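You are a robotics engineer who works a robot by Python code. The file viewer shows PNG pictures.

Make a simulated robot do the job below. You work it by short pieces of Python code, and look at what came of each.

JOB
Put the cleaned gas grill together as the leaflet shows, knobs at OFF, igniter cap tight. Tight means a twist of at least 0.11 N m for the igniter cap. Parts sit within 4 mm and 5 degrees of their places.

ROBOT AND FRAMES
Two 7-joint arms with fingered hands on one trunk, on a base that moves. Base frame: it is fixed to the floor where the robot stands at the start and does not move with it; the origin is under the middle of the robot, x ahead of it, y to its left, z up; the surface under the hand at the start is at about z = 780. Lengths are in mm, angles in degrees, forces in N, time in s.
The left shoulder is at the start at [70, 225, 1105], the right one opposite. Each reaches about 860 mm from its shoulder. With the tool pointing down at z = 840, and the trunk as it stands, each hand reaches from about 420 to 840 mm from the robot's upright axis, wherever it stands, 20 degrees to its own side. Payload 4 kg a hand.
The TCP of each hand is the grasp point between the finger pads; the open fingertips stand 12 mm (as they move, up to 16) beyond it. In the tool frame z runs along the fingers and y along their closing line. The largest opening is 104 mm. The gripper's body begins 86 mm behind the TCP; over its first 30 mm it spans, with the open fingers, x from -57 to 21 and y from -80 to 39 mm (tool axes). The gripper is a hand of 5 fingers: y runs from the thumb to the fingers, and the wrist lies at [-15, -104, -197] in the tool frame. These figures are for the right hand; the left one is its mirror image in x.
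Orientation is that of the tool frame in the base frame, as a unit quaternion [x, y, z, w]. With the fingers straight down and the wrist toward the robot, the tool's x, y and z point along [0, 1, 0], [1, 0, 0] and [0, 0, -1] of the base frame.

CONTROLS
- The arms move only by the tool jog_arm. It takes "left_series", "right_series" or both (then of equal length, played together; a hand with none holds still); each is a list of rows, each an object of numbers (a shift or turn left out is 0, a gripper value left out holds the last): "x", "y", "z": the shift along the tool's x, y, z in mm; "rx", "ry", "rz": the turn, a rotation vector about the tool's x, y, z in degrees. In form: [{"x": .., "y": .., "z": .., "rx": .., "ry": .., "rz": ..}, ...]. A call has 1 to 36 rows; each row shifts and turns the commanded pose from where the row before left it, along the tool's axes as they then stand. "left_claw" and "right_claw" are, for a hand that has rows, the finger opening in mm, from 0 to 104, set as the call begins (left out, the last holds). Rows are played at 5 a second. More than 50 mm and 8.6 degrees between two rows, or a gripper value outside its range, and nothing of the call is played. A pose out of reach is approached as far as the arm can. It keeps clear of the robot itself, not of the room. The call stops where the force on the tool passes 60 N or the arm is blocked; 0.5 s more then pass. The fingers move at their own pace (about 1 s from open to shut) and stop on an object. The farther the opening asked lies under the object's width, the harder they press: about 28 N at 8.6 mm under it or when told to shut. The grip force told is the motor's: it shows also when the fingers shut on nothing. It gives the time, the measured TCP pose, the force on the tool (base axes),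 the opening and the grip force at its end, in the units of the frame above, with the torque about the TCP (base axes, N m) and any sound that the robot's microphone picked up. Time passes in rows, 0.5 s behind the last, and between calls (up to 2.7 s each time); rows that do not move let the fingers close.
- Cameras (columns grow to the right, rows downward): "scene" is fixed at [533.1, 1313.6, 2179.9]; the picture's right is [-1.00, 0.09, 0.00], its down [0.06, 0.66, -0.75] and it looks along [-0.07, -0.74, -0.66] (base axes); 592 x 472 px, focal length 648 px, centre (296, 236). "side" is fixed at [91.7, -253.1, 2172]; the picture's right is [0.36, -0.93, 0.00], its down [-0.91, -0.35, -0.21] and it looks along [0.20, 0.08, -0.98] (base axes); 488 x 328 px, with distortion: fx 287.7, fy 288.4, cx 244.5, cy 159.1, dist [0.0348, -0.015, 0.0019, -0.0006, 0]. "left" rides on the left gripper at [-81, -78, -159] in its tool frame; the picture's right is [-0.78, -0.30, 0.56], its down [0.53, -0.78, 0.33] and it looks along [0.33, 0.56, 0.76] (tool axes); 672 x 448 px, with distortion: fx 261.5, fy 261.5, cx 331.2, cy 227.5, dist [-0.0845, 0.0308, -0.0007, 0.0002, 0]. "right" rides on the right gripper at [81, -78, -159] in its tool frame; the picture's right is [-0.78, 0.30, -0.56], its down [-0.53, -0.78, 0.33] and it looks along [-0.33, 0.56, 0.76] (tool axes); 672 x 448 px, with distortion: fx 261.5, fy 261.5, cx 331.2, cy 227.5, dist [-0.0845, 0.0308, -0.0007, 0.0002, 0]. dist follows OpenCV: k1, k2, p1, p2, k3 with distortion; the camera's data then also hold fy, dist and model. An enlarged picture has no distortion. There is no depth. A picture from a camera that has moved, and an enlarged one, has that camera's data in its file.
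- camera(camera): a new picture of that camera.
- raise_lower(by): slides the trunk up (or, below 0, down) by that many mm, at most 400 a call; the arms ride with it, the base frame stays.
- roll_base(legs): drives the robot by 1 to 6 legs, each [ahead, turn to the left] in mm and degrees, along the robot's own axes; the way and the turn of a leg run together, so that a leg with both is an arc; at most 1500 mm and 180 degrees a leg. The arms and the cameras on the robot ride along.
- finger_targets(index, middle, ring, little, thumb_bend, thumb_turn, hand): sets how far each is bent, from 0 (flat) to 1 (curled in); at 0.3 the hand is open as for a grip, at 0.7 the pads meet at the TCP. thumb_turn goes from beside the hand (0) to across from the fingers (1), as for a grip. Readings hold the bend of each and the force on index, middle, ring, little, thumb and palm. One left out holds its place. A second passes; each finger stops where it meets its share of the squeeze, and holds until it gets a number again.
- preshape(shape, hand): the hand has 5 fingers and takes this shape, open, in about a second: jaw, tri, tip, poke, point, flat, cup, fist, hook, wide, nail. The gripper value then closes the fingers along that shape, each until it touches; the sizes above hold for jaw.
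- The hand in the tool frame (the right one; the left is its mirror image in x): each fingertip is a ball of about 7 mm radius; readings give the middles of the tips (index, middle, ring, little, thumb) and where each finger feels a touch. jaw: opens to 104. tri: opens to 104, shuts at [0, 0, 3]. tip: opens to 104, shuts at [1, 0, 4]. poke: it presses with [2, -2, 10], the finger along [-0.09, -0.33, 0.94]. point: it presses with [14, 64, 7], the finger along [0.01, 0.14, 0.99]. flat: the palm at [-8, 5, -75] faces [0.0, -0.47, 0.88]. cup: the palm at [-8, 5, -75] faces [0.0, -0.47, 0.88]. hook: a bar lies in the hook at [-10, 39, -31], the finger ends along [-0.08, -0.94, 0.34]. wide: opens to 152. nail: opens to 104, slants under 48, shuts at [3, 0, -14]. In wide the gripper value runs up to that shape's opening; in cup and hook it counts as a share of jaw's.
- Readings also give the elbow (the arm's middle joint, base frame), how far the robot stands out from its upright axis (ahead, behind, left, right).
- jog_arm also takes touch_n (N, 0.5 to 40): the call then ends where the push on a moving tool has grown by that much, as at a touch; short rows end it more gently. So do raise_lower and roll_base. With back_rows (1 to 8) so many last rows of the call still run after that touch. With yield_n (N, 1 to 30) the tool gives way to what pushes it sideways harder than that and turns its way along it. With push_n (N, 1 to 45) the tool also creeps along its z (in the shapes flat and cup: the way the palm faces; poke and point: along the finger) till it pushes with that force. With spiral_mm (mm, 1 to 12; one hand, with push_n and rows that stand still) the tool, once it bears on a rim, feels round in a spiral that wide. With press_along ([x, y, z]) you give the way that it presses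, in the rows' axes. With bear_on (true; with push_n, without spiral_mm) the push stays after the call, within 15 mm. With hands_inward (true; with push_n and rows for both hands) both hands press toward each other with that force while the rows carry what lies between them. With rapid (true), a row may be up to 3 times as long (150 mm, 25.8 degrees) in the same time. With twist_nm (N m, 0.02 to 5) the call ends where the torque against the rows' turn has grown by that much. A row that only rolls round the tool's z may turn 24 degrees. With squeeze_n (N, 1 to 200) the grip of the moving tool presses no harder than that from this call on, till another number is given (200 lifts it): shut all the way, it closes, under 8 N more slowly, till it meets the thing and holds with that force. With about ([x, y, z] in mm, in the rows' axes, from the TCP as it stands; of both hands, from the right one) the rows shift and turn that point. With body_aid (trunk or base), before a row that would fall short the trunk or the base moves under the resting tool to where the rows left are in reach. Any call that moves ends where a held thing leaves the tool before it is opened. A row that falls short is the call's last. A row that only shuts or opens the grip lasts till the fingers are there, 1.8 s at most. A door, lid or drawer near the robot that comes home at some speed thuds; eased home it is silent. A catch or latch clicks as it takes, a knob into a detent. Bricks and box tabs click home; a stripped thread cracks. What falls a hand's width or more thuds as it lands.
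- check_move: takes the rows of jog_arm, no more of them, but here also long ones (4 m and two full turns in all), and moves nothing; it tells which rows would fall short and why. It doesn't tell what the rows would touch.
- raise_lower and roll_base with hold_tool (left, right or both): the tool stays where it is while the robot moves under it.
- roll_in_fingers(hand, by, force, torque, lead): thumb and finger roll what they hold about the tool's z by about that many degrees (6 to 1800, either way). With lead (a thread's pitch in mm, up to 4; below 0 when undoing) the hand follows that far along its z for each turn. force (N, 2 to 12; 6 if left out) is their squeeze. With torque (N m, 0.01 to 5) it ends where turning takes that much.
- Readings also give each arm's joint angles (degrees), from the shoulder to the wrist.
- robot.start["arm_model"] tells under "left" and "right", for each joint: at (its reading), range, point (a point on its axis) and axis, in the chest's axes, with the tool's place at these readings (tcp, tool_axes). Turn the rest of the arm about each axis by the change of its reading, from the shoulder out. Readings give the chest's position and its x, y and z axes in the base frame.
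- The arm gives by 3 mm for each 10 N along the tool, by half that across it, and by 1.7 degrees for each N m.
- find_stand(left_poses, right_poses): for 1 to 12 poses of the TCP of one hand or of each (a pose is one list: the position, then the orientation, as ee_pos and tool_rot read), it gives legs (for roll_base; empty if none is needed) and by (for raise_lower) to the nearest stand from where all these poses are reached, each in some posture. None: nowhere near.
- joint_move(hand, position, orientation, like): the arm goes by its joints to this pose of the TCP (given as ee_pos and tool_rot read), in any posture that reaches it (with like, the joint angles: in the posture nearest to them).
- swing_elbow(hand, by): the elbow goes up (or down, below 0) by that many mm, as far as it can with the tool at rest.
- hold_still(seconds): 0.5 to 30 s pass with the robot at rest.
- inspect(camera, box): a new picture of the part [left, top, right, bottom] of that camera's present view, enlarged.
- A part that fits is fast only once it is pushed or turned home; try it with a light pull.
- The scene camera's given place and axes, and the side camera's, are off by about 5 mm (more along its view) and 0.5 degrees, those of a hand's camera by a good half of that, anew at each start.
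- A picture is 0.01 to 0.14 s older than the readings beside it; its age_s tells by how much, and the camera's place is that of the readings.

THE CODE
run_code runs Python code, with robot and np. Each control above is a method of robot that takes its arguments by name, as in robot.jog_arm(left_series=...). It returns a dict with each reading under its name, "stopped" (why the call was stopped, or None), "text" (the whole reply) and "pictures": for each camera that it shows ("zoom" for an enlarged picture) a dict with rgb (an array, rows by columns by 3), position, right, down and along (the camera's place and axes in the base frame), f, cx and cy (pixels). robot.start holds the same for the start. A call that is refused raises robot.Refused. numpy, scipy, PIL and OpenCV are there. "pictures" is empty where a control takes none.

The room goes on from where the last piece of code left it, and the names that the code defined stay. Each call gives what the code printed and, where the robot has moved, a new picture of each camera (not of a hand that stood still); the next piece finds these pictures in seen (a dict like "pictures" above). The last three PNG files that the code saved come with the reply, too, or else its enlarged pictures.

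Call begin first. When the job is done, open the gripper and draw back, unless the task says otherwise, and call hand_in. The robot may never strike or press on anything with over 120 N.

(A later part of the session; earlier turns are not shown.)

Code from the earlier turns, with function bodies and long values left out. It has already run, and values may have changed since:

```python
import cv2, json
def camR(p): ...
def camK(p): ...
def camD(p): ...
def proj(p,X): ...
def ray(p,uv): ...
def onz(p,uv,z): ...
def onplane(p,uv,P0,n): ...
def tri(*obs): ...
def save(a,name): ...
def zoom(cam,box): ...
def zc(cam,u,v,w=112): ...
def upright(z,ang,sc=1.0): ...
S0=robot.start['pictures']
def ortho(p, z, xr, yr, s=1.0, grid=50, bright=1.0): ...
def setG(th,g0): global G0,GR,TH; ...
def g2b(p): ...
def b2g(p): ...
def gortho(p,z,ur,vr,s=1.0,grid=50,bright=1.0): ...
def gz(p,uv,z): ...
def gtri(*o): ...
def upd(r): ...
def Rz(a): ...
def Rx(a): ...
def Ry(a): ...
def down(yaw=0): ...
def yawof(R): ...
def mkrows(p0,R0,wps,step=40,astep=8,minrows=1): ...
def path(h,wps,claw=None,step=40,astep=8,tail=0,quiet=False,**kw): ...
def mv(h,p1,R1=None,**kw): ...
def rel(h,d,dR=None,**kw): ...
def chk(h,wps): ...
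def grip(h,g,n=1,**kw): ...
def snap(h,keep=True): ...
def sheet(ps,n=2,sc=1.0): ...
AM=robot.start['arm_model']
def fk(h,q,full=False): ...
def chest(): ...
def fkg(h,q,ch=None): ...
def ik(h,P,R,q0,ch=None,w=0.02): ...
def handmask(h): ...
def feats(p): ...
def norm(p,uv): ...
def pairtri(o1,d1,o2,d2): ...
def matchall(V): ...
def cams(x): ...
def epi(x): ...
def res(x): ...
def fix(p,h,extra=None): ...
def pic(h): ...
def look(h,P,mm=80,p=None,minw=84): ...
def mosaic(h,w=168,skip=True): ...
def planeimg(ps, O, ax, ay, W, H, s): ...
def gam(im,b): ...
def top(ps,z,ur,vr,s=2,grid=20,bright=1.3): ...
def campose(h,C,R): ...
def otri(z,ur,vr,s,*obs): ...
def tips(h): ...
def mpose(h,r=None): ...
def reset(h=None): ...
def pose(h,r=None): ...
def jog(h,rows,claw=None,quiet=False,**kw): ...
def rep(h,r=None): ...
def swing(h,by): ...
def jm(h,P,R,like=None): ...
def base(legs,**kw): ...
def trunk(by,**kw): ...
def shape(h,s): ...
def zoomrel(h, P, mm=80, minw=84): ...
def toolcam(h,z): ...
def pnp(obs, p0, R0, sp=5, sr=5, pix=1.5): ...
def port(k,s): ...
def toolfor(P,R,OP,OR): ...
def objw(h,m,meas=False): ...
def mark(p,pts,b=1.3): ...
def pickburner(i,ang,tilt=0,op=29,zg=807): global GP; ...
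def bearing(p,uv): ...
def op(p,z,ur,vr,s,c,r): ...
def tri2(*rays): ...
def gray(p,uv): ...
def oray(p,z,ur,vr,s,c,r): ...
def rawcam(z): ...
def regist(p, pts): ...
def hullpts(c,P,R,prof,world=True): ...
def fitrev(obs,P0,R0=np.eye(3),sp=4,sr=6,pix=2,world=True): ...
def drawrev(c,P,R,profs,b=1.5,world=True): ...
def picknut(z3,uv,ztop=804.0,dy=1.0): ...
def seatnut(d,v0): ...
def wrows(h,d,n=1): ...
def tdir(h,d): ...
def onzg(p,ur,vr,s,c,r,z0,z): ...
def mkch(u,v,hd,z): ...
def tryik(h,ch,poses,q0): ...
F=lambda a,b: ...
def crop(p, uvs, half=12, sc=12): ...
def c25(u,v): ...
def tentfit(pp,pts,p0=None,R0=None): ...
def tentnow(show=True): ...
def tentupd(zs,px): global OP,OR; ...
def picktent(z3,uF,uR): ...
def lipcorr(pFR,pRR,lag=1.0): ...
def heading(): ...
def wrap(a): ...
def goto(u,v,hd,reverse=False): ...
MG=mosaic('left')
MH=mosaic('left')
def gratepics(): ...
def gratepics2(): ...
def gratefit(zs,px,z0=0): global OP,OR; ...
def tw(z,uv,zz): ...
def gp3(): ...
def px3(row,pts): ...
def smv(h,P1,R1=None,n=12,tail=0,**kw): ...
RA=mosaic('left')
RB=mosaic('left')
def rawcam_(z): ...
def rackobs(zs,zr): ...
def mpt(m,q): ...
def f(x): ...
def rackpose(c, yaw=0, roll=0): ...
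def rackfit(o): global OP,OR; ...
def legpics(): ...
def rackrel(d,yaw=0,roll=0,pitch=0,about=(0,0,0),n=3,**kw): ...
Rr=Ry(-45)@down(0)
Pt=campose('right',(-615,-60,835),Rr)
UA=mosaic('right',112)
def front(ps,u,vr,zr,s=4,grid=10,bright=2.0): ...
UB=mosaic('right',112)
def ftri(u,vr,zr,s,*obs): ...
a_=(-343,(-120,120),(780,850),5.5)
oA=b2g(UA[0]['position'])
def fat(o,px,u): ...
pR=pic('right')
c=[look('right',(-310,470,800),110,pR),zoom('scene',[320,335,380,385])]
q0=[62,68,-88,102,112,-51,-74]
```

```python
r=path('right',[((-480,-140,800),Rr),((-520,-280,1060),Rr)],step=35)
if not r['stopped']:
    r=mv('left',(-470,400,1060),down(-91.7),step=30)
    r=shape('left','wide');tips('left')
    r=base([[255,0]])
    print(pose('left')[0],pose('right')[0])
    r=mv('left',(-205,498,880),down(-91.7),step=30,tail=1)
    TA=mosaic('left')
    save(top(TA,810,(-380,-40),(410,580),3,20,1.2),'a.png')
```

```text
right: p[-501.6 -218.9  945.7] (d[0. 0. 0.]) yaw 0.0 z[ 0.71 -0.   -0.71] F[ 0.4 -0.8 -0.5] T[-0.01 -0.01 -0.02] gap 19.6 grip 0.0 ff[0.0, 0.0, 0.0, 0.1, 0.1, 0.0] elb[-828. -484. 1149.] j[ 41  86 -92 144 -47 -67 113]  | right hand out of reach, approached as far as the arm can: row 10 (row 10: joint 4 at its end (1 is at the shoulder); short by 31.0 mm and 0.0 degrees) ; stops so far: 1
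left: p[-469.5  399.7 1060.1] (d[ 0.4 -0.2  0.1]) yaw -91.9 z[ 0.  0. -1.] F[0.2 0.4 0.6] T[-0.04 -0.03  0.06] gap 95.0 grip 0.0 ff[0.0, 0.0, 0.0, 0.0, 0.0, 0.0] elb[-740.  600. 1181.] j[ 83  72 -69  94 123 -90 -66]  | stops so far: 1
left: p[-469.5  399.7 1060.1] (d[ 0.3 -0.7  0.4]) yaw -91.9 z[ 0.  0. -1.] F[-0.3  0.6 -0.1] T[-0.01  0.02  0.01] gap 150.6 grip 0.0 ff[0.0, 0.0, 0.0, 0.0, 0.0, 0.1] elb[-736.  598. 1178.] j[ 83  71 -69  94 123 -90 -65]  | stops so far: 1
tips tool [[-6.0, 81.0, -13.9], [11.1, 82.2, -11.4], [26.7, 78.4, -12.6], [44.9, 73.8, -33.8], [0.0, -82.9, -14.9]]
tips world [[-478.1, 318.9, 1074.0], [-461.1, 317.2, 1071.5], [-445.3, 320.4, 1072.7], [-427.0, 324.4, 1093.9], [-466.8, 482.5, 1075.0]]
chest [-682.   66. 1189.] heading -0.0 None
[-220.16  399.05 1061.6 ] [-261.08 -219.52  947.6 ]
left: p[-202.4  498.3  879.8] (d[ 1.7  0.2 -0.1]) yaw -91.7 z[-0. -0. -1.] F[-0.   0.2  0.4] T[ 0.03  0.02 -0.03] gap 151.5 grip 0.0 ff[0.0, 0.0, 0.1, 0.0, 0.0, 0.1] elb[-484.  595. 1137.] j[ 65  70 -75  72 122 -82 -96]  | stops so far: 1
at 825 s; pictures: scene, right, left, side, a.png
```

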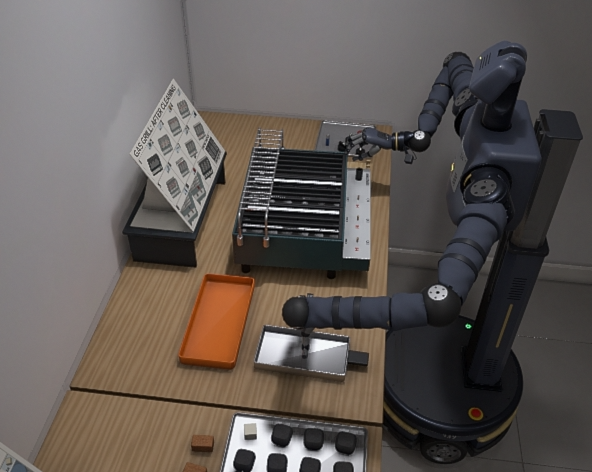

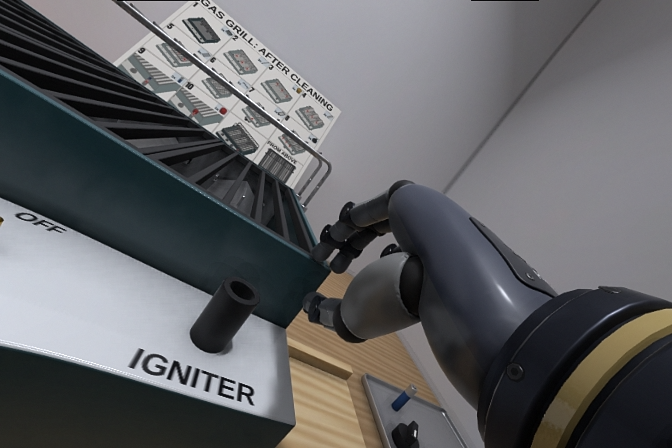

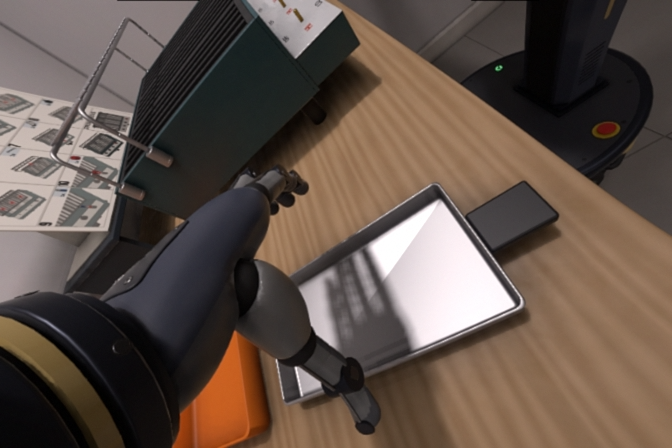

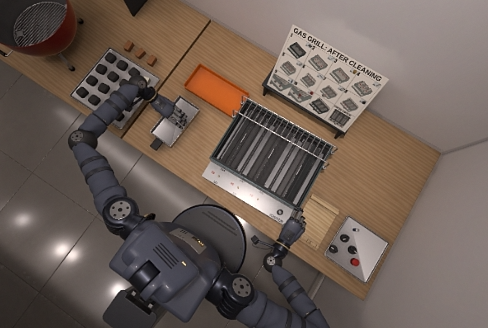

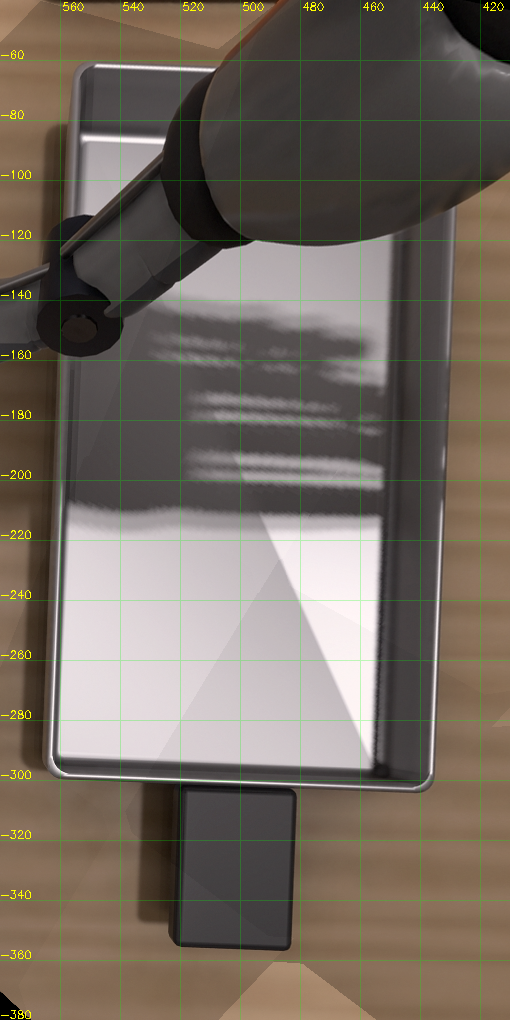

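```python
r=upd(robot.hold_still(seconds=0.5));rep('right',r);print(r['text'][-900:]);tips('right')
a=S0['scene']['rgb'] if 'scene' in S0 else None
pR=pic('right');save(gam(look('right',(-255,-215,945),120,pR)['rgb'],1.5),'a.png')
sc=robot.camera(camera='scene')['pictures']['scene'];sd=robot.camera(camera='side')['pictures']['side']
def crop(im,b,k): return cv2.resize(im[b[1]:b[3],b[0]:b[2]],None,fx=k,fy=k,interpolation=cv2.INTER_CUBIC)
save(np.hstack([crop(S0['scene']['rgb'],(220,110,400,290),3.5),crop(sc['rgb'],(220,110,400,290),3.5)]),'b.png')
```

```text
right: p[-261.1 -219.5  947.6] (d[4.  1.4 1.2]) yaw -0.1 z[ 0.71 -0.   -0.7 ] F[-1.4  0.4  1.8] T[-0.01 -0.06  0.03] gap 21.3 grip 0.0 ff[0.1, 5.1, 0.0, 0.0, 0.0, 0.0] elb[-580. -486. 1156.] j[ 40  86 -92 144 -49 -68 113]  | stops so far: 1
t_ee_pos: [190.1, -441.1, 948.8]
right_tool_rot: [0.718, 0.579, 0.241, 0.301]
right_ft_force: [-1.3, 0.7, 1.8]
right_mean force: [-1.24, 1.28, 2.6]
right_wrist_torque: [-0.02, -0.06, 0.03]
right_finger_gap: 21.3
right_grip_force: 0.0
right_shape: tri
right_bend: [0.61, 0.62, 0.95, 0.97, 0.62, 1.0]
right_finger forces: [0.1, 5.1, 0.0, 0.0, 0.0, 0.0]
right_fingertips: [[9.4, 18.5, 3.9], [-8.4, 18.5, 3.4], [-24.8, -6.9, -56.7], [-36.0, -9.4, -62.1], [-0.3, -18.9, 3.1]]
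right_touch: [-, [-4.0, 15.8, 10.5], -, -, -]
right_joint angles: [40.1, 85.9, -92.3, 144.3, -49.0, -68.4, 113.4]
right_elbow: [-182.2, -635.0, 1156.1]
trunk travel left (down, up): [-684.0, 256.0]
robot x, y, heading: [-161.6, -73.9, -12.1]
stands out: [539.0, 270.0, 596.0, 619.0]
chest position: [-161.0, -74.9, 1188.4]
chest axes: [[0.9775, -0.2111, 0.0005], [0.2111, 0.9775, -0.0002], [-0.0004, 0.0003, 1.0]]
stops so far: 1
tips tool [[9.4, 18.5, 3.9], [-8.4, 18.5, 3.4], [-24.8, -6.9, -56.7], [-36.0, -9.4, -62.1], [-0.3, -18.9, 3.1]]
tips world [[-245.3, -210.1, 958.0], [-245.6, -227.9, 958.3], [-306.2, -244.3, 982.7], [-311.8, -255.4, 984.7], [-272.2, -219.8, 932.0]]
at 826 s; pictures: scene, side, a.png, b.png
```

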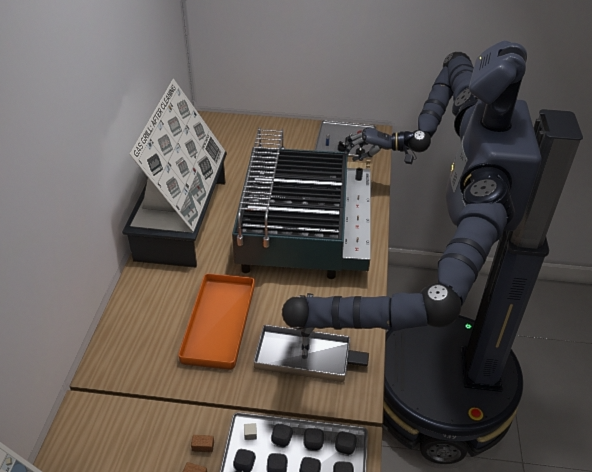

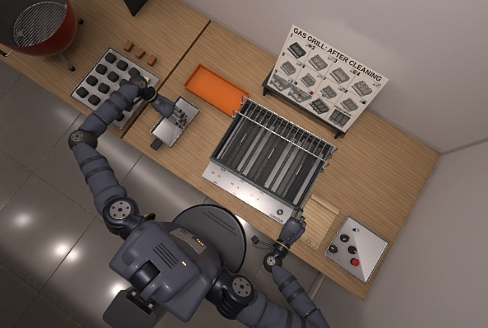

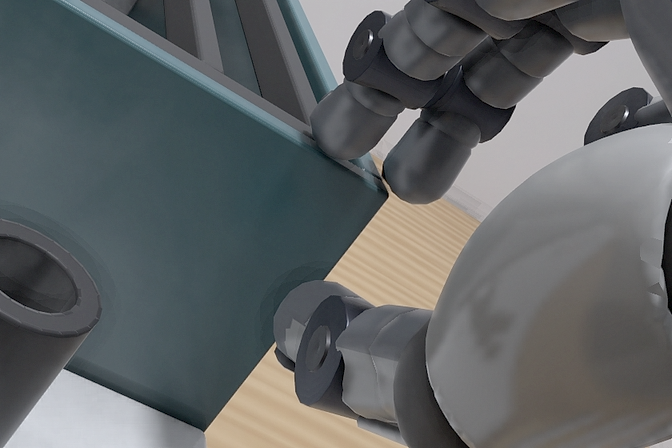

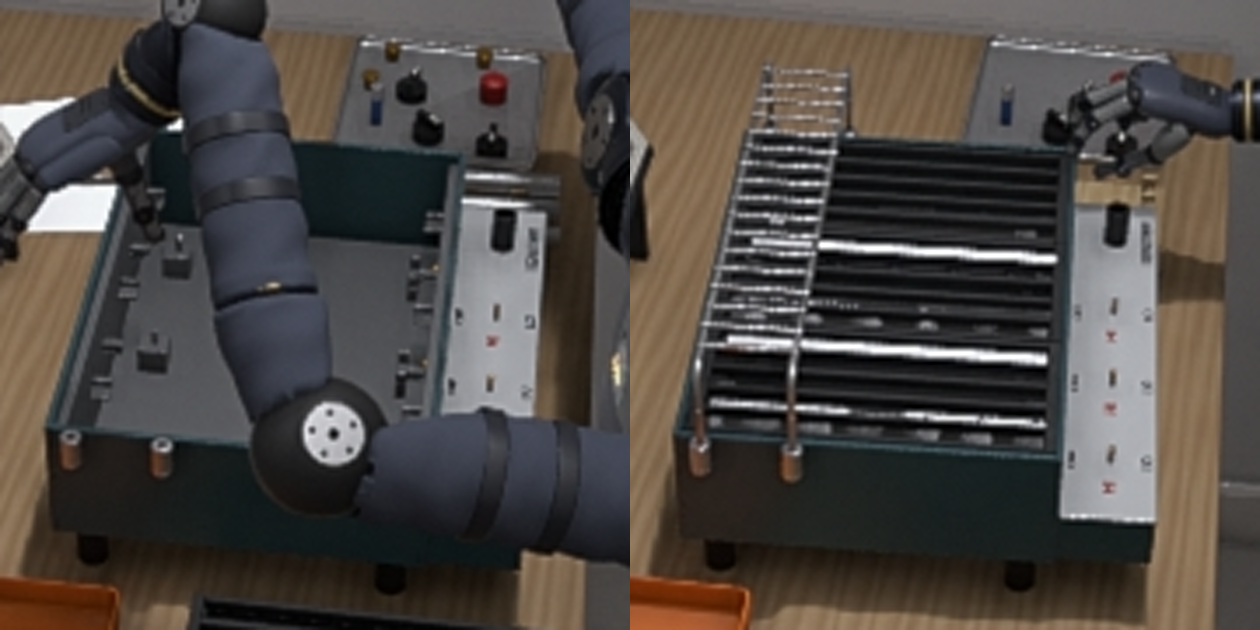

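```python
class Halt(Exception): pass
_jog0=jog
def jog(h,rows,claw=None,quiet=False,**kw):
    r=_jog0(h,rows,claw,quiet,**kw)
    if 'out of reach' in r['text']: raise Halt('fell short')
    return r
r=base([[-120,0]]);rep('right');rep('left')
W=[((-400,-330,960),Ry(-30)@down(5)),((-380,-360,1000),Ry(-10)@down(15)),((-380,-360,1100),down(15))]
r=chk('right',W)
```

```text
chest [-801.   67. 1189.] heading 0.0 None
right: p[-380.3 -217.2  948.3] (d[0. 0. 0.]) yaw 0.0 z[ 0.71 -0.   -0.7 ] F[ 0.5  0.5 -0.4] T[ 0.   -0.02 -0.01] gap 20.7 grip 0.1 ff[0.0, 0.0, 0.0, 0.2, 0.0, 0.0] elb[-701. -484. 1155.] j[ 40  86 -92 144 -49 -68 113]  | stops so far: 1
left: p[-323.2  500.1  882.2] (d[0. 0. 0.]) yaw -91.9 z[-0. -0. -1.] F[-1.  -0.5  0.5] T[ 0.05 -0.03  0.  ] gap 151.5 grip 0.1 ff[0.0, 0.0, 0.0, 0.1, 0.1, 0.0] elb[-603.  595. 1136.] j[ 65  70 -75  72 122 -81 -96]  | stops so far: 1
every row is in reach
right fingertips at the last pose, as now bent (base frame): [[62.0, -547.0, 1094.0], [63.0, -565.0, 1094.0], [39.0, -582.0, 1154.0], [38.0, -593.0, 1160.0], [26.0, -558.0, 1095.0]]
at 827 s; pictures: scene, right, left, side
```

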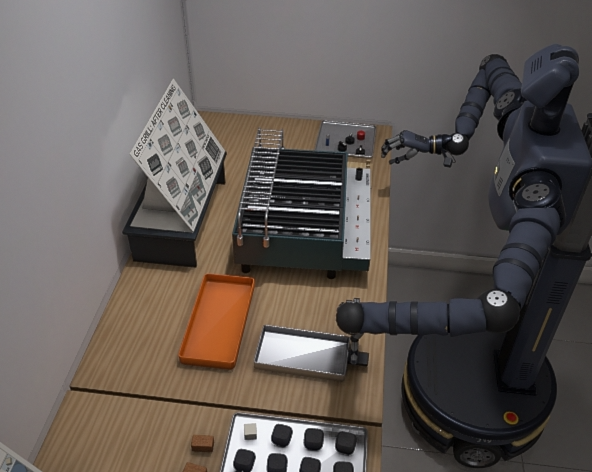

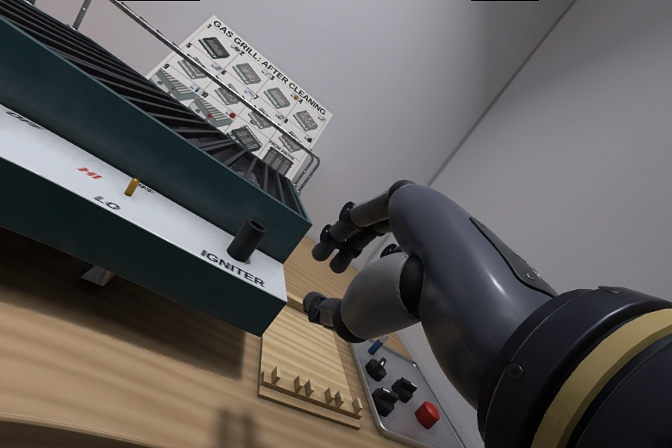

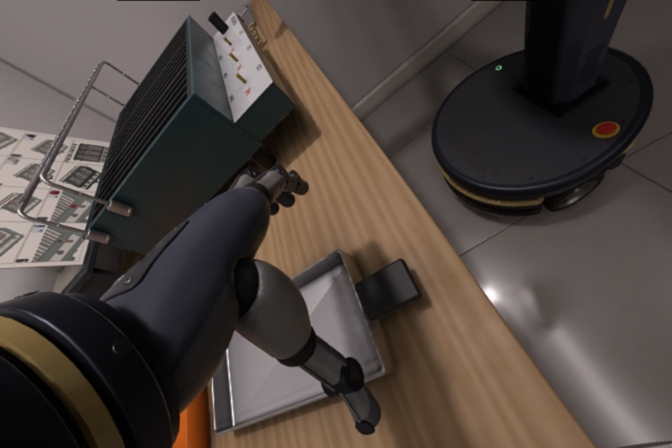

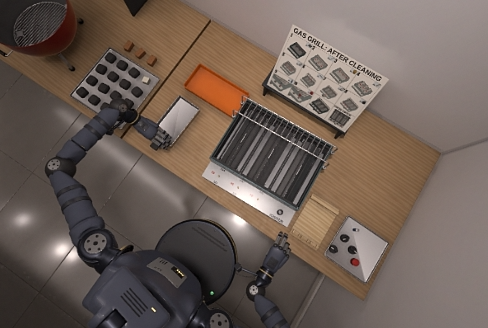

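```python
r=path('right',W,step=30,astep=6)
r=mv('right',(-230,-200,1100),down(35),step=30,tail=1)
MR2=mosaic('right')
save(top(MR2,952.5,(-290,90),(-260,260),2.5,20,1.6),'a.png')
```

```text
right: p[-374.3 -363.1 1099.2] (d[0. 0. 0.]) yaw 15.1 z[-0. -0. -1.] F[-0.1  1.2  0. ] T[-0.03  0.   -0.02] gap 20.7 grip 0.0 ff[0.1, 0.0, 0.0, 0.0, 0.0, 0.1] elb[-732. -352. 1458.] j[  5 147 -31 117  -3  26 128]  | stops so far: 1
right: p[-229.7 -200.6 1099. ] (d[ 0.2 -0.4 -0.7]) yaw 34.9 z[-0.  0. -1.] F[-0.1 -1.4 -0.4] T[-0.01 -0.01 -0.03] gap 20.7 grip 0.1 ff[0.1, 0.0, 0.1, 0.0, 0.0, 0.0] elb[-580. -340. 1423.] j[-28 146  12  99 -18  30 145]  | stops so far: 1
at 832 s; pictures: scene, right, left, side, a.png
```

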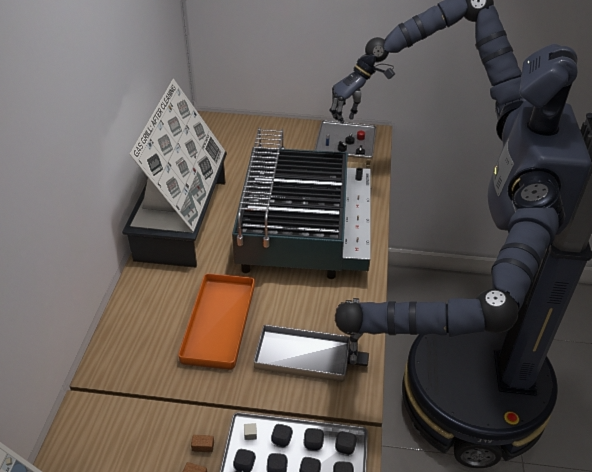

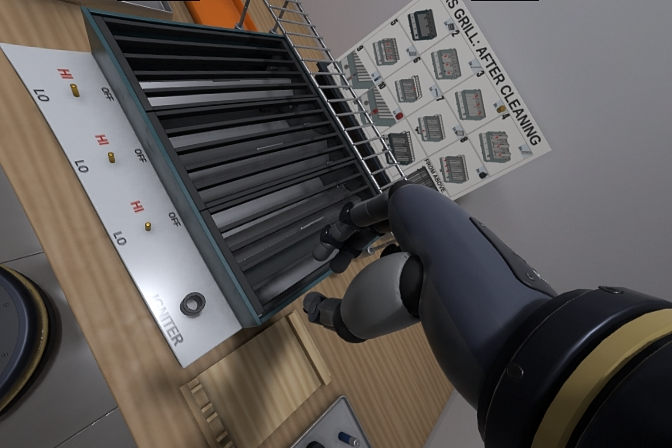

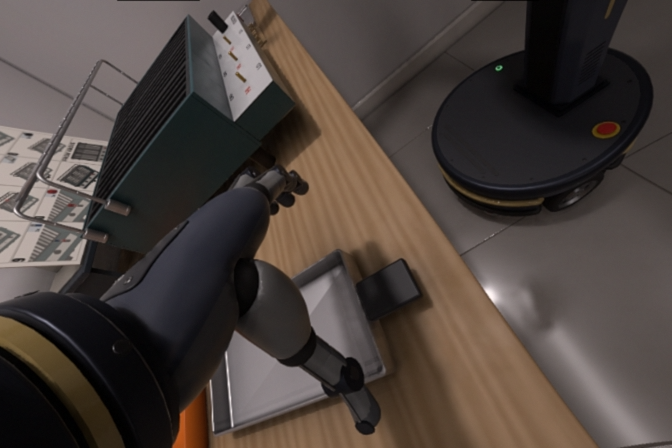

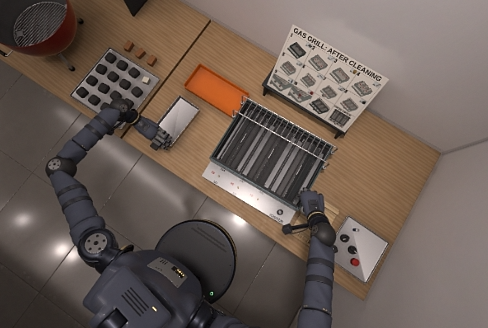

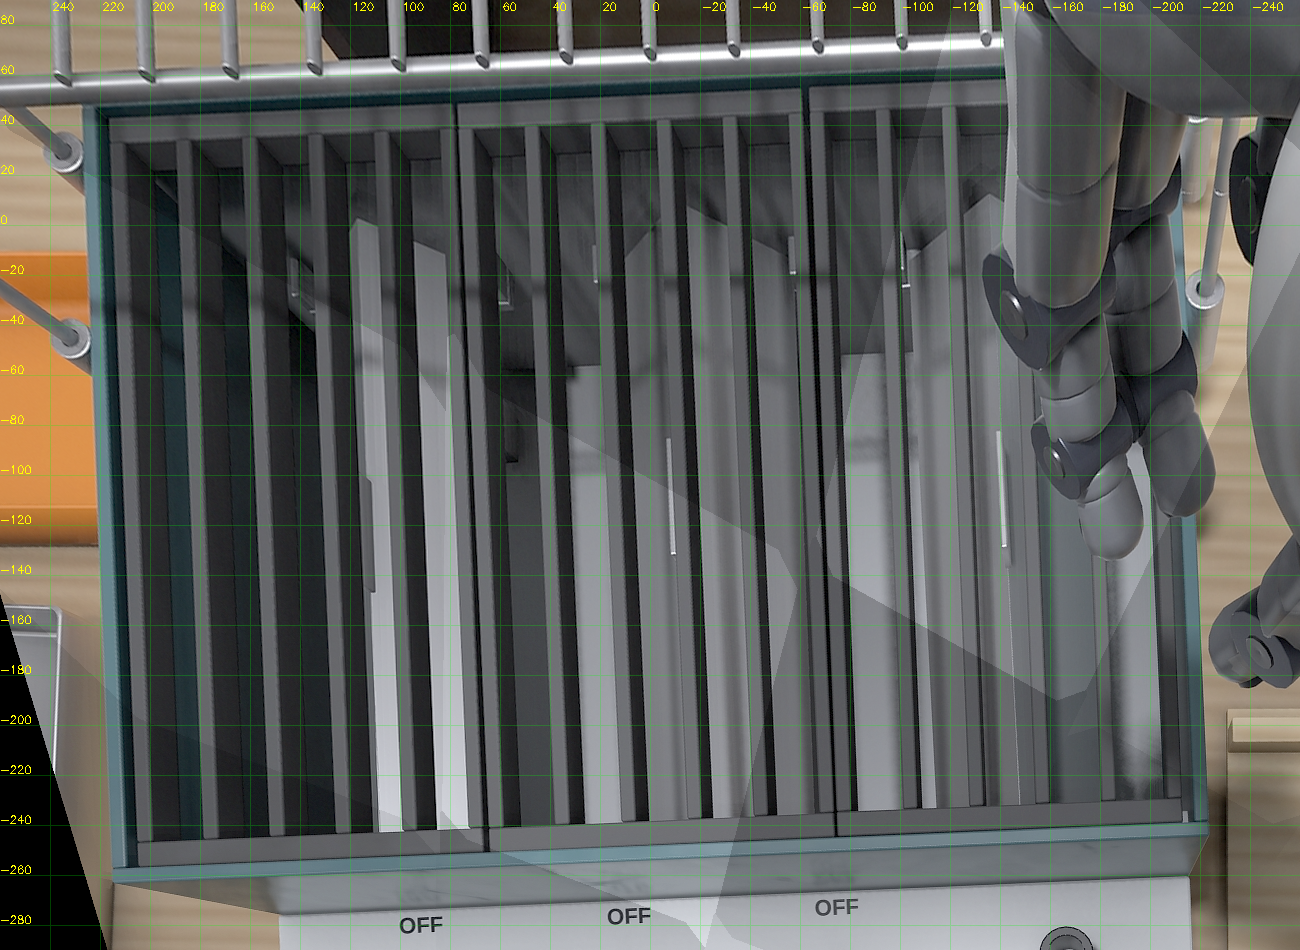

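```python
HA=2.5;H0=np.array([9.15,7.3,0])
def gg(P): return H0+Rz(HA)@np.array(P,float)
r=mv('right',(-380,-300,1120),down(25),step=30)
r=jm('right',(-400,-330,1130),down(15),like=[88,90,-66,115,92,-72,8])
print(r['text'][-500:])
```

```text
right: p[-380.  -298.4 1119.6] (d[ 0.   1.6 -0.3]) yaw 25.1 z[-0.  0. -1.] F[0.2 0.1 0.1] T[-0.    0.01  0.01] gap 20.7 grip 0.0 ff[0.0, 0.0, 0.0, 0.0, 0.0, 0.0] elb[-755. -375. 1437.] j[ 11 140 -20 121 -24  31 146]  | stops so far: 1
right: p[-399.9 -329.  1129.2] (d[0. 0. 0.]) yaw 15.2 z[-0.  0. -1.] F[ 0.6  0.1 -0.1] T[ 0.02  0.01 -0.03] gap 20.7 grip 0.1 ff[0.0, 0.1, 0.1, 0.1, 0.0, 0.1] elb[-758. -487. 1203.] j[ 80  98 -52 122 100 -77  12]  | stops so far: 1
, 0.1]
right_fingertips: [[9.4, 18.5, 3.9], [-8.7, 18.2, 4.0], [-24.8, -6.9, -56.7], [-36.0, -9.4, -62.1], [-0.3, -18.9, 3.1]]
right_joint angles: [79.8, 98.4, -51.8, 122.2, 99.5, -76.6, 12.1]
right_elbow: [-356.4, -598.4, 1202.9]
trunk travel left (down, up): [-684.0, 256.0]
robot x, y, heading: [-280.6, -47.4, -11.8]
stands out: [539.0, 270.0, 596.0, 622.0]
chest position: [-277.9, -49.9, 1185.1]
chest axes: [[0.9776, -0.2103, 0.0001], [0.2103, 0.9776, 0.0], [0.0, 0.0001, 1.0]]
stops so far: 1
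at 839 s; pictures: scene, right, side
```

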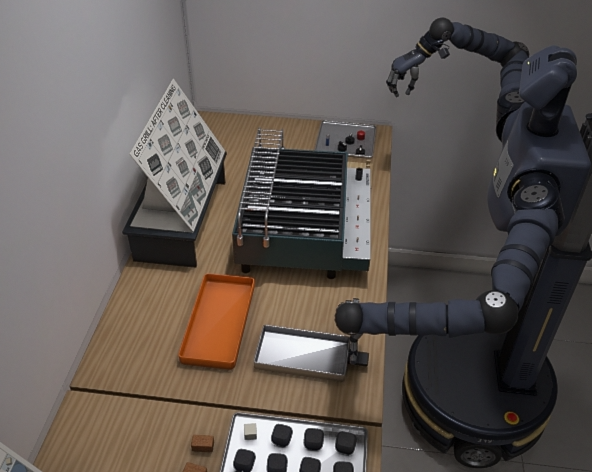

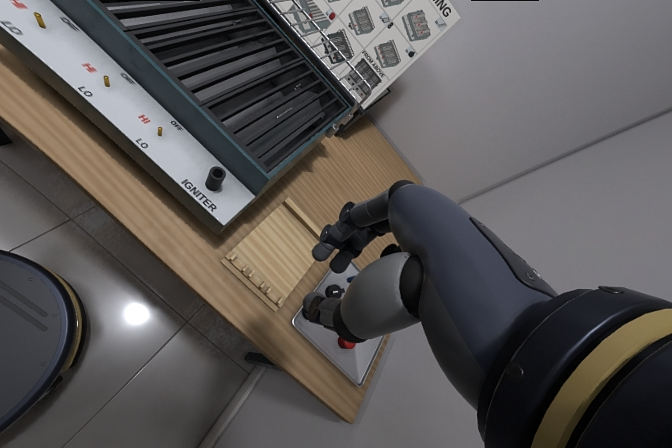

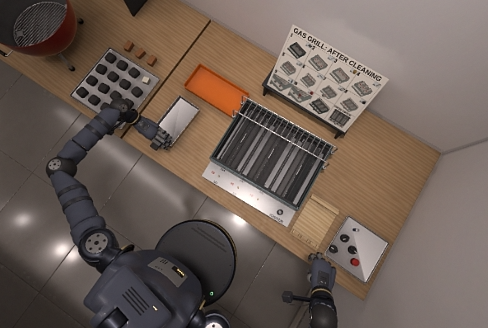

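```python
assert pose('right')[0][2]>1100
r=base([[120,0]])
Rt=Rz(-1.7)@Ry(-10)@down(-90)
r=mv('left',(-226,498.3,840),Rt,claw=146,step=20,tail=2);tips('left')
pL=pic('left');TB=mosaic('left')
save(top(TB,810,(-380,-40),(410,580),3,20,1.2),'a.png')
```

```text
chest [-675.   67. 1184.] heading 0.0 None
left: p[-226.8  498.4  840.3] (d[-0.8  0.   0.2]) yaw -91.7 z[ 0.17 -0.   -0.98] F[ 0.8 -0.9  0.1] T[ 0.   -0.02 -0.03] gap 145.8 grip 0.0 ff[0.0, 0.1, 0.0, 0.0, 0.0, 0.1] elb[-535.  612. 1143.] j[  55   79  -75   85  126  -64 -106]  | stops so far: 1
tips tool [[-5.6, 80.5, -12.3], [11.1, 80.9, -11.3], [26.9, 81.1, -15.3], [44.8, 75.3, -34.6], [0.2, -81.1, -12.2]]
tips world [[-236.9, 418.1, 851.2], [-220.4, 417.2, 853.2], [-205.5, 416.5, 859.9], [-191.1, 421.9, 882.0], [-226.3, 579.5, 852.4]]
at 841 s; pictures: scene, right, left, side, a.png
```

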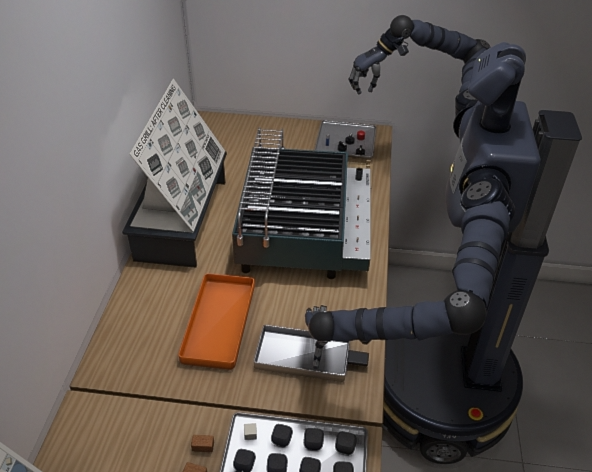

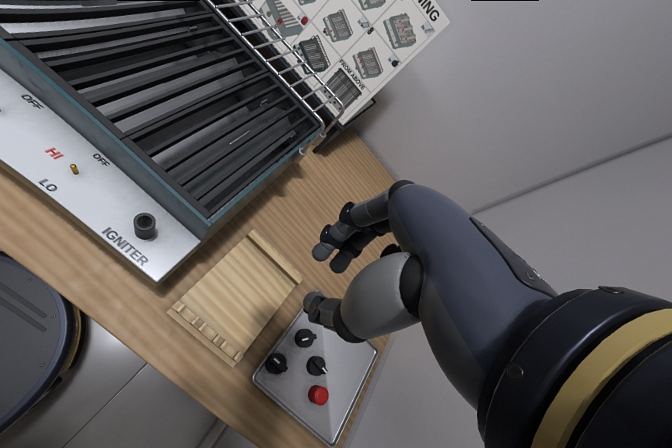

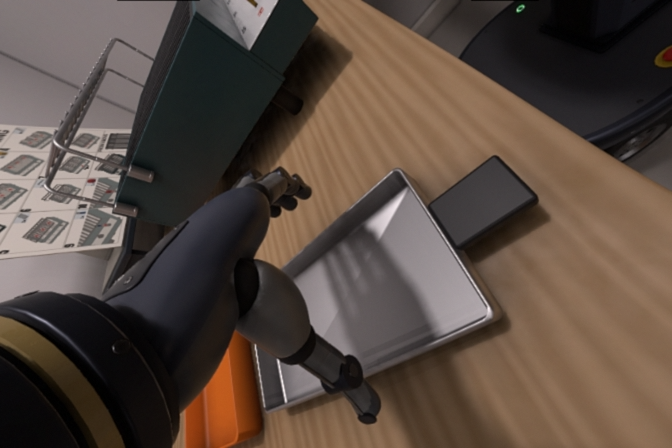

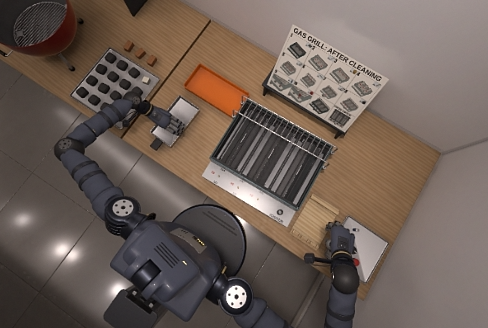

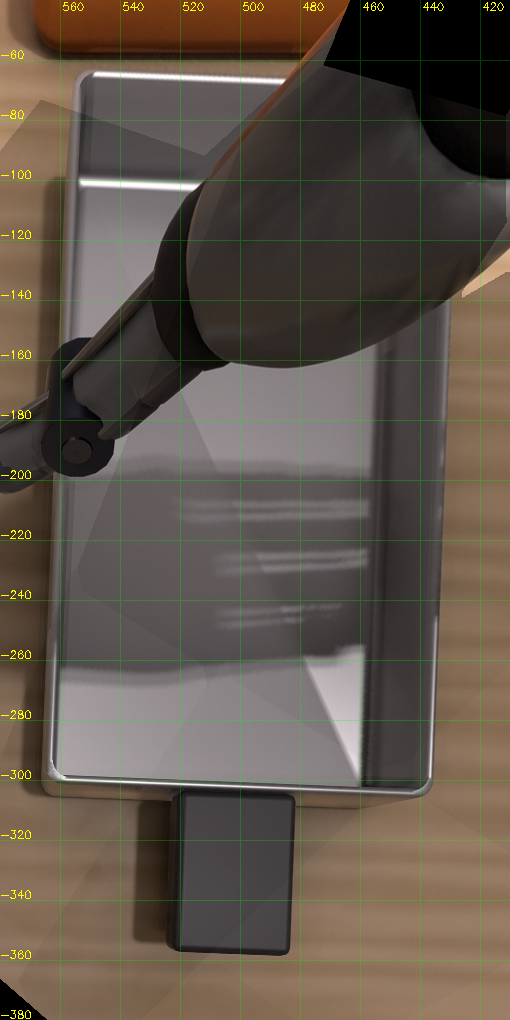

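```python
r=grip('left',134,n=4);tips('left')
save(gam(zoom('scene',[280,290,360,380])['rgb'],1.3),'a.png')
```

```text
left: p[-227.1  498.3  840.4] (d[-0.5 -0.   0.3]) yaw -91.8 z[ 0.17 -0.   -0.98] F[ 0.7  0.2 -0.7] T[-0.02 -0.01  0.01] gap 132.7 grip 0.1 ff[0.0, 0.0, 0.1, 0.0, 0.1, 0.0] elb[-533.  612. 1143.] j[  56   79  -75   85  126  -64 -106]  | stops so far: 1
tips tool [[-5.3, 72.8, -6.2], [11.5, 73.9, -4.7], [26.9, 74.6, -10.6], [44.0, 70.5, -30.9], [0.2, -74.0, -6.9]]
tips world [[-235.6, 425.7, 845.4], [-218.9, 424.1, 846.9], [-204.8, 423.0, 855.4], [-191.4, 426.6, 878.4], [-225.9, 572.3, 847.4]]
at 843 s; pictures: scene, left, side, a.png
```

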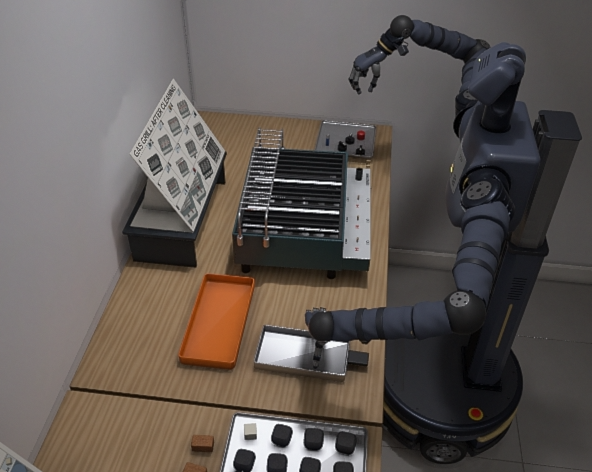

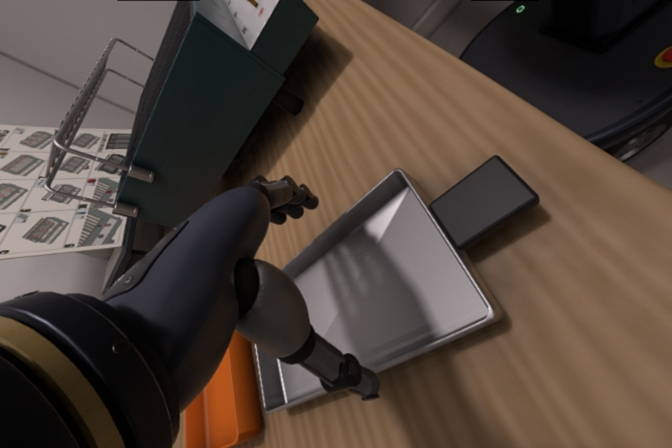

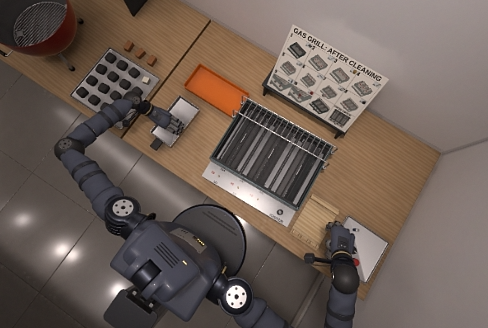

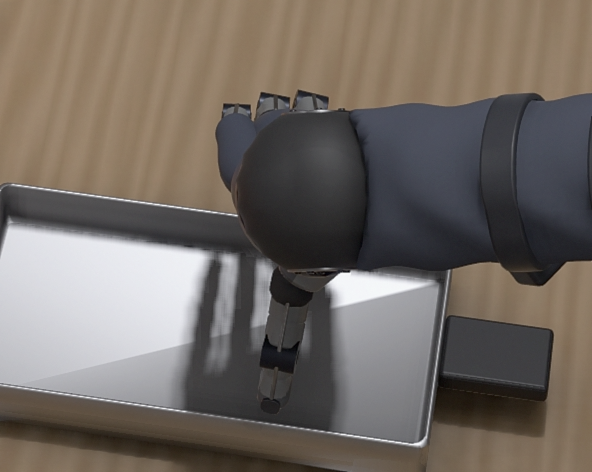

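```python
r=grip('left',141,n=3)
Rt=Rz(-1.7)@Ry(-8)@down(-90)
r=mv('left',(-225,498.2,790),Rt,step=6,touch_n=4)
assert not r['stopped']
r=grip('left',0,n=6,squeeze_n=12)
r=grip('left',0,n=3,squeeze_n=22);tips('left')
BXT=([370,130,482,205],[480,270,592,345],[200,373,312,448],[500,110,612,185])
za=[zoom('left',b) for b in BXT];pa=pose('left')
if 115<r['left_finger_gap']<130:
    r=rel('left',(0,0,12),step=3,tail=4)
zs=[zoom('left',b) for b in BXT]
save(gam(sheet(za),1.3),'a.png');save(gam(sheet(zs),1.3),'b.png')
```

```text
left: p[-227.3  498.3  840.5] (d[-0.4 -0.   0.2]) yaw -91.8 z[ 0.18 -0.   -0.98] F[0.5 0.2 0.6] T[-0.05 -0.   -0.03] gap 141.7 grip 0.0 ff[0.0, 0.0, 0.0, 0.0, 0.1, 0.1] elb[-533.  612. 1143.] j[  56   79  -75   85  126  -64 -106]  | stops so far: 1
left: p[-225.   498.6  790.3] (d[0.1 1.3 0.8]) yaw -91.7 z[ 0.14 -0.   -0.99] F[0.6 0.2 2.1] T[0.2  0.04 0.02] gap 141.1 grip 0.1 ff[0.0, 0.0, 0.0, 0.1, 2.4, 0.1] elb[-518.  604. 1120.] j[  51   74  -76   78  126  -63 -110]  | stops so far: 1
left: p[-224.9  499.   790.4] (d[0.1 1.2 0.6]) yaw -91.8 z[ 0.14 -0.01 -0.99] F[1.3 1.8 2.6] T[-0.01  0.05 -0.05] gap 133.3 grip 9.9 ff[5.7, 2.8, 2.8, 0.0, 12.1, 0.0] elb[-517.  601. 1118.] j[  51   74  -76   77  127  -64 -110]  | stops so far: 1
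left: p[-224.6  499.   790.6] (d[1.3 0.1 0.6]) yaw -91.8 z[ 0.14 -0.01 -0.99] F[-0.2  1.4  3.9] T[-0.04  0.08 -0.02] gap 131.6 grip 18.0 ff[11.1, 5.0, 4.1, 0.0, 20.6, 0.0] elb[-515.  604. 1118.] j[  52   74  -76   77  127  -64 -110]  | stops so far: 1
tips tool [[-6.1, 73.0, -6.7], [10.7, 72.1, -4.5], [27.2, 71.9, -6.5], [43.2, 65.7, -24.8], [-0.3, -73.3, -5.9]]
tips world [[-233.8, 426.2, 796.5], [-216.9, 426.6, 796.6], [-200.8, 426.3, 800.9], [-187.3, 432.1, 821.3], [-223.5, 572.3, 796.3]]
at 849 s; pictures: scene, left, side, a.png, b.png
```

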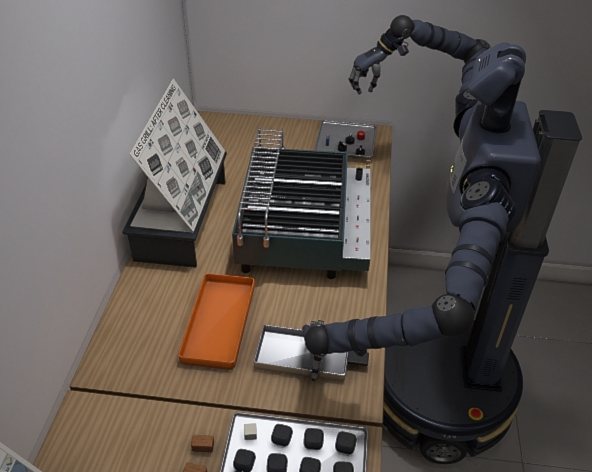

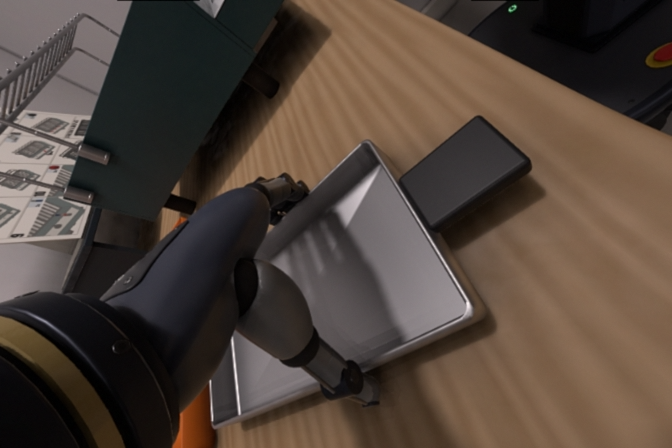

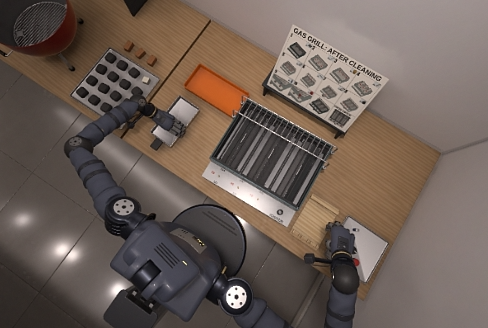

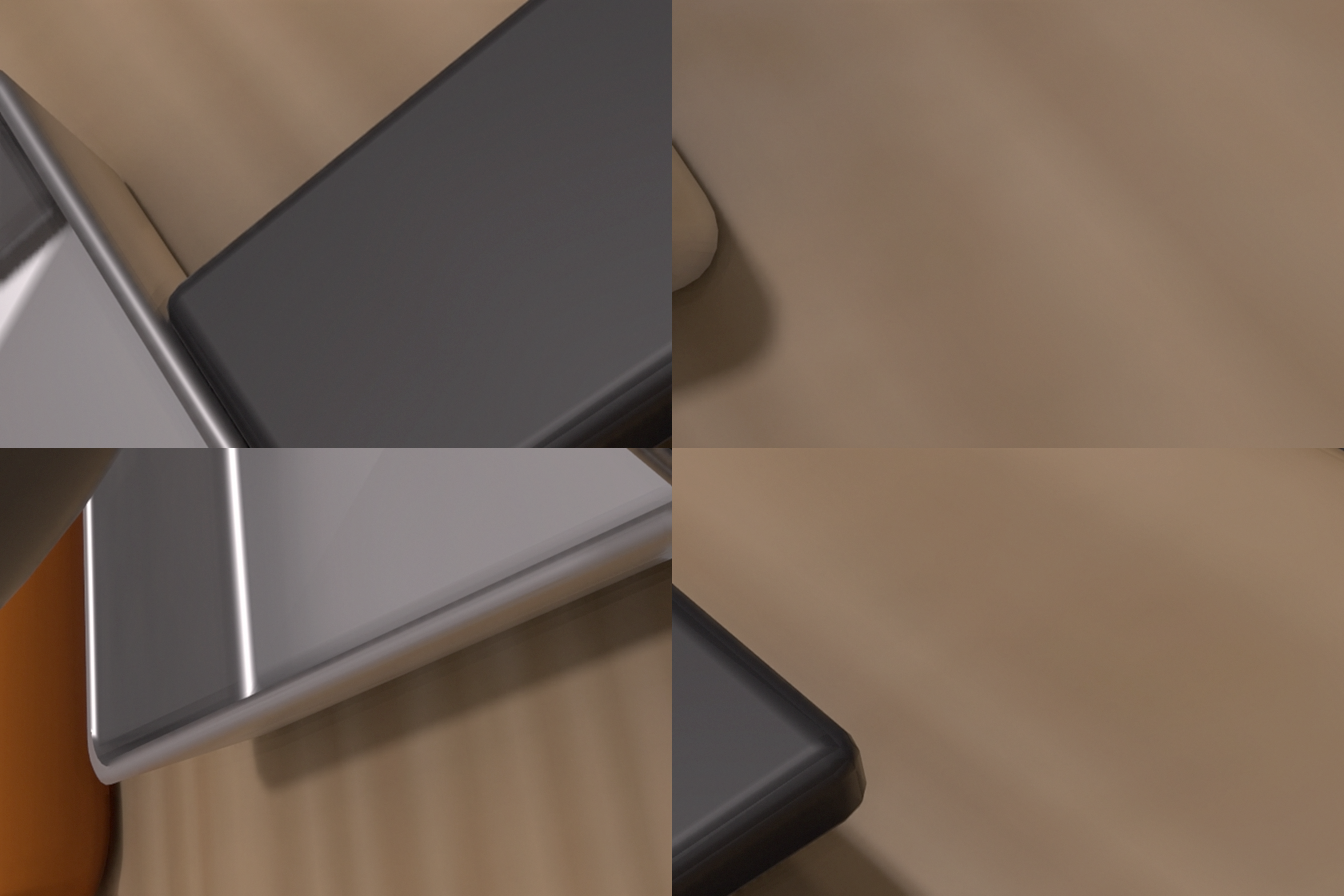

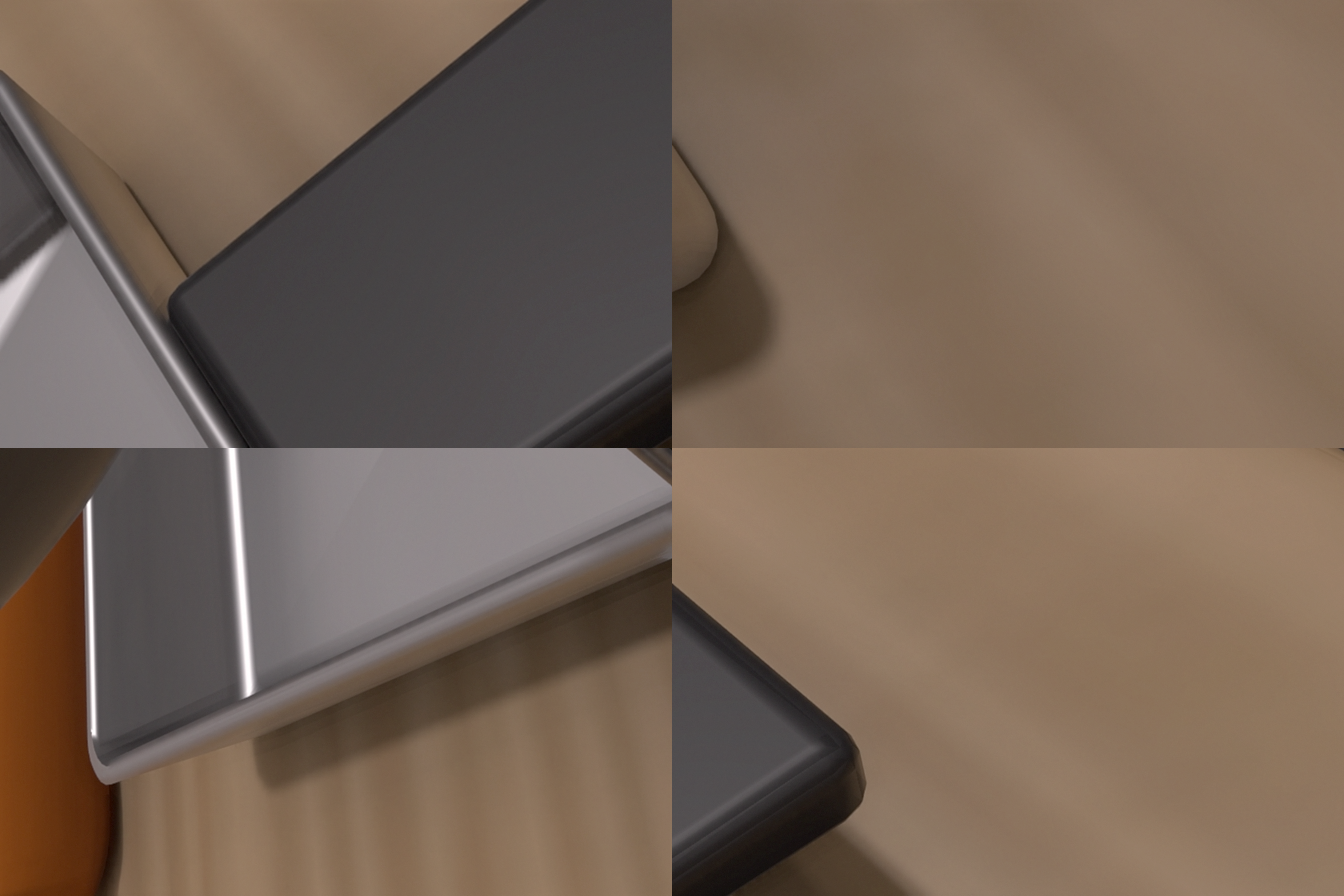

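```python
BXT=([315,110,427,185],[420,275,532,350],[170,373,282,448],[445,100,557,175])
za=[zoom('left',b) for b in BXT];pa=pose('left')
r=rel('left',(0,0,10),step=2,tail=6)
zs=[zoom('left',b) for b in BXT]
save(gam(sheet(za),1.3),'a.png');save(gam(sheet(zs),1.3),'b.png')
```

```text
left: p[-224.3  499.   800.4] (d[ 1.3  0.3 -0.8]) yaw -91.8 z[ 0.14 -0.01 -0.99] F[-0.8  0.7 -3.7] T[ 0.    0.08 -0.02] gap 131.2 grip 21.6 ff[13.3, 7.3, 5.9, 0.0, 24.6, 0.0] elb[-520.  606. 1122.] j[  52   74  -75   78  126  -64 -108]  | stops so far: 1
at 851 s; pictures: scene, left, side, a.png, b.png
```

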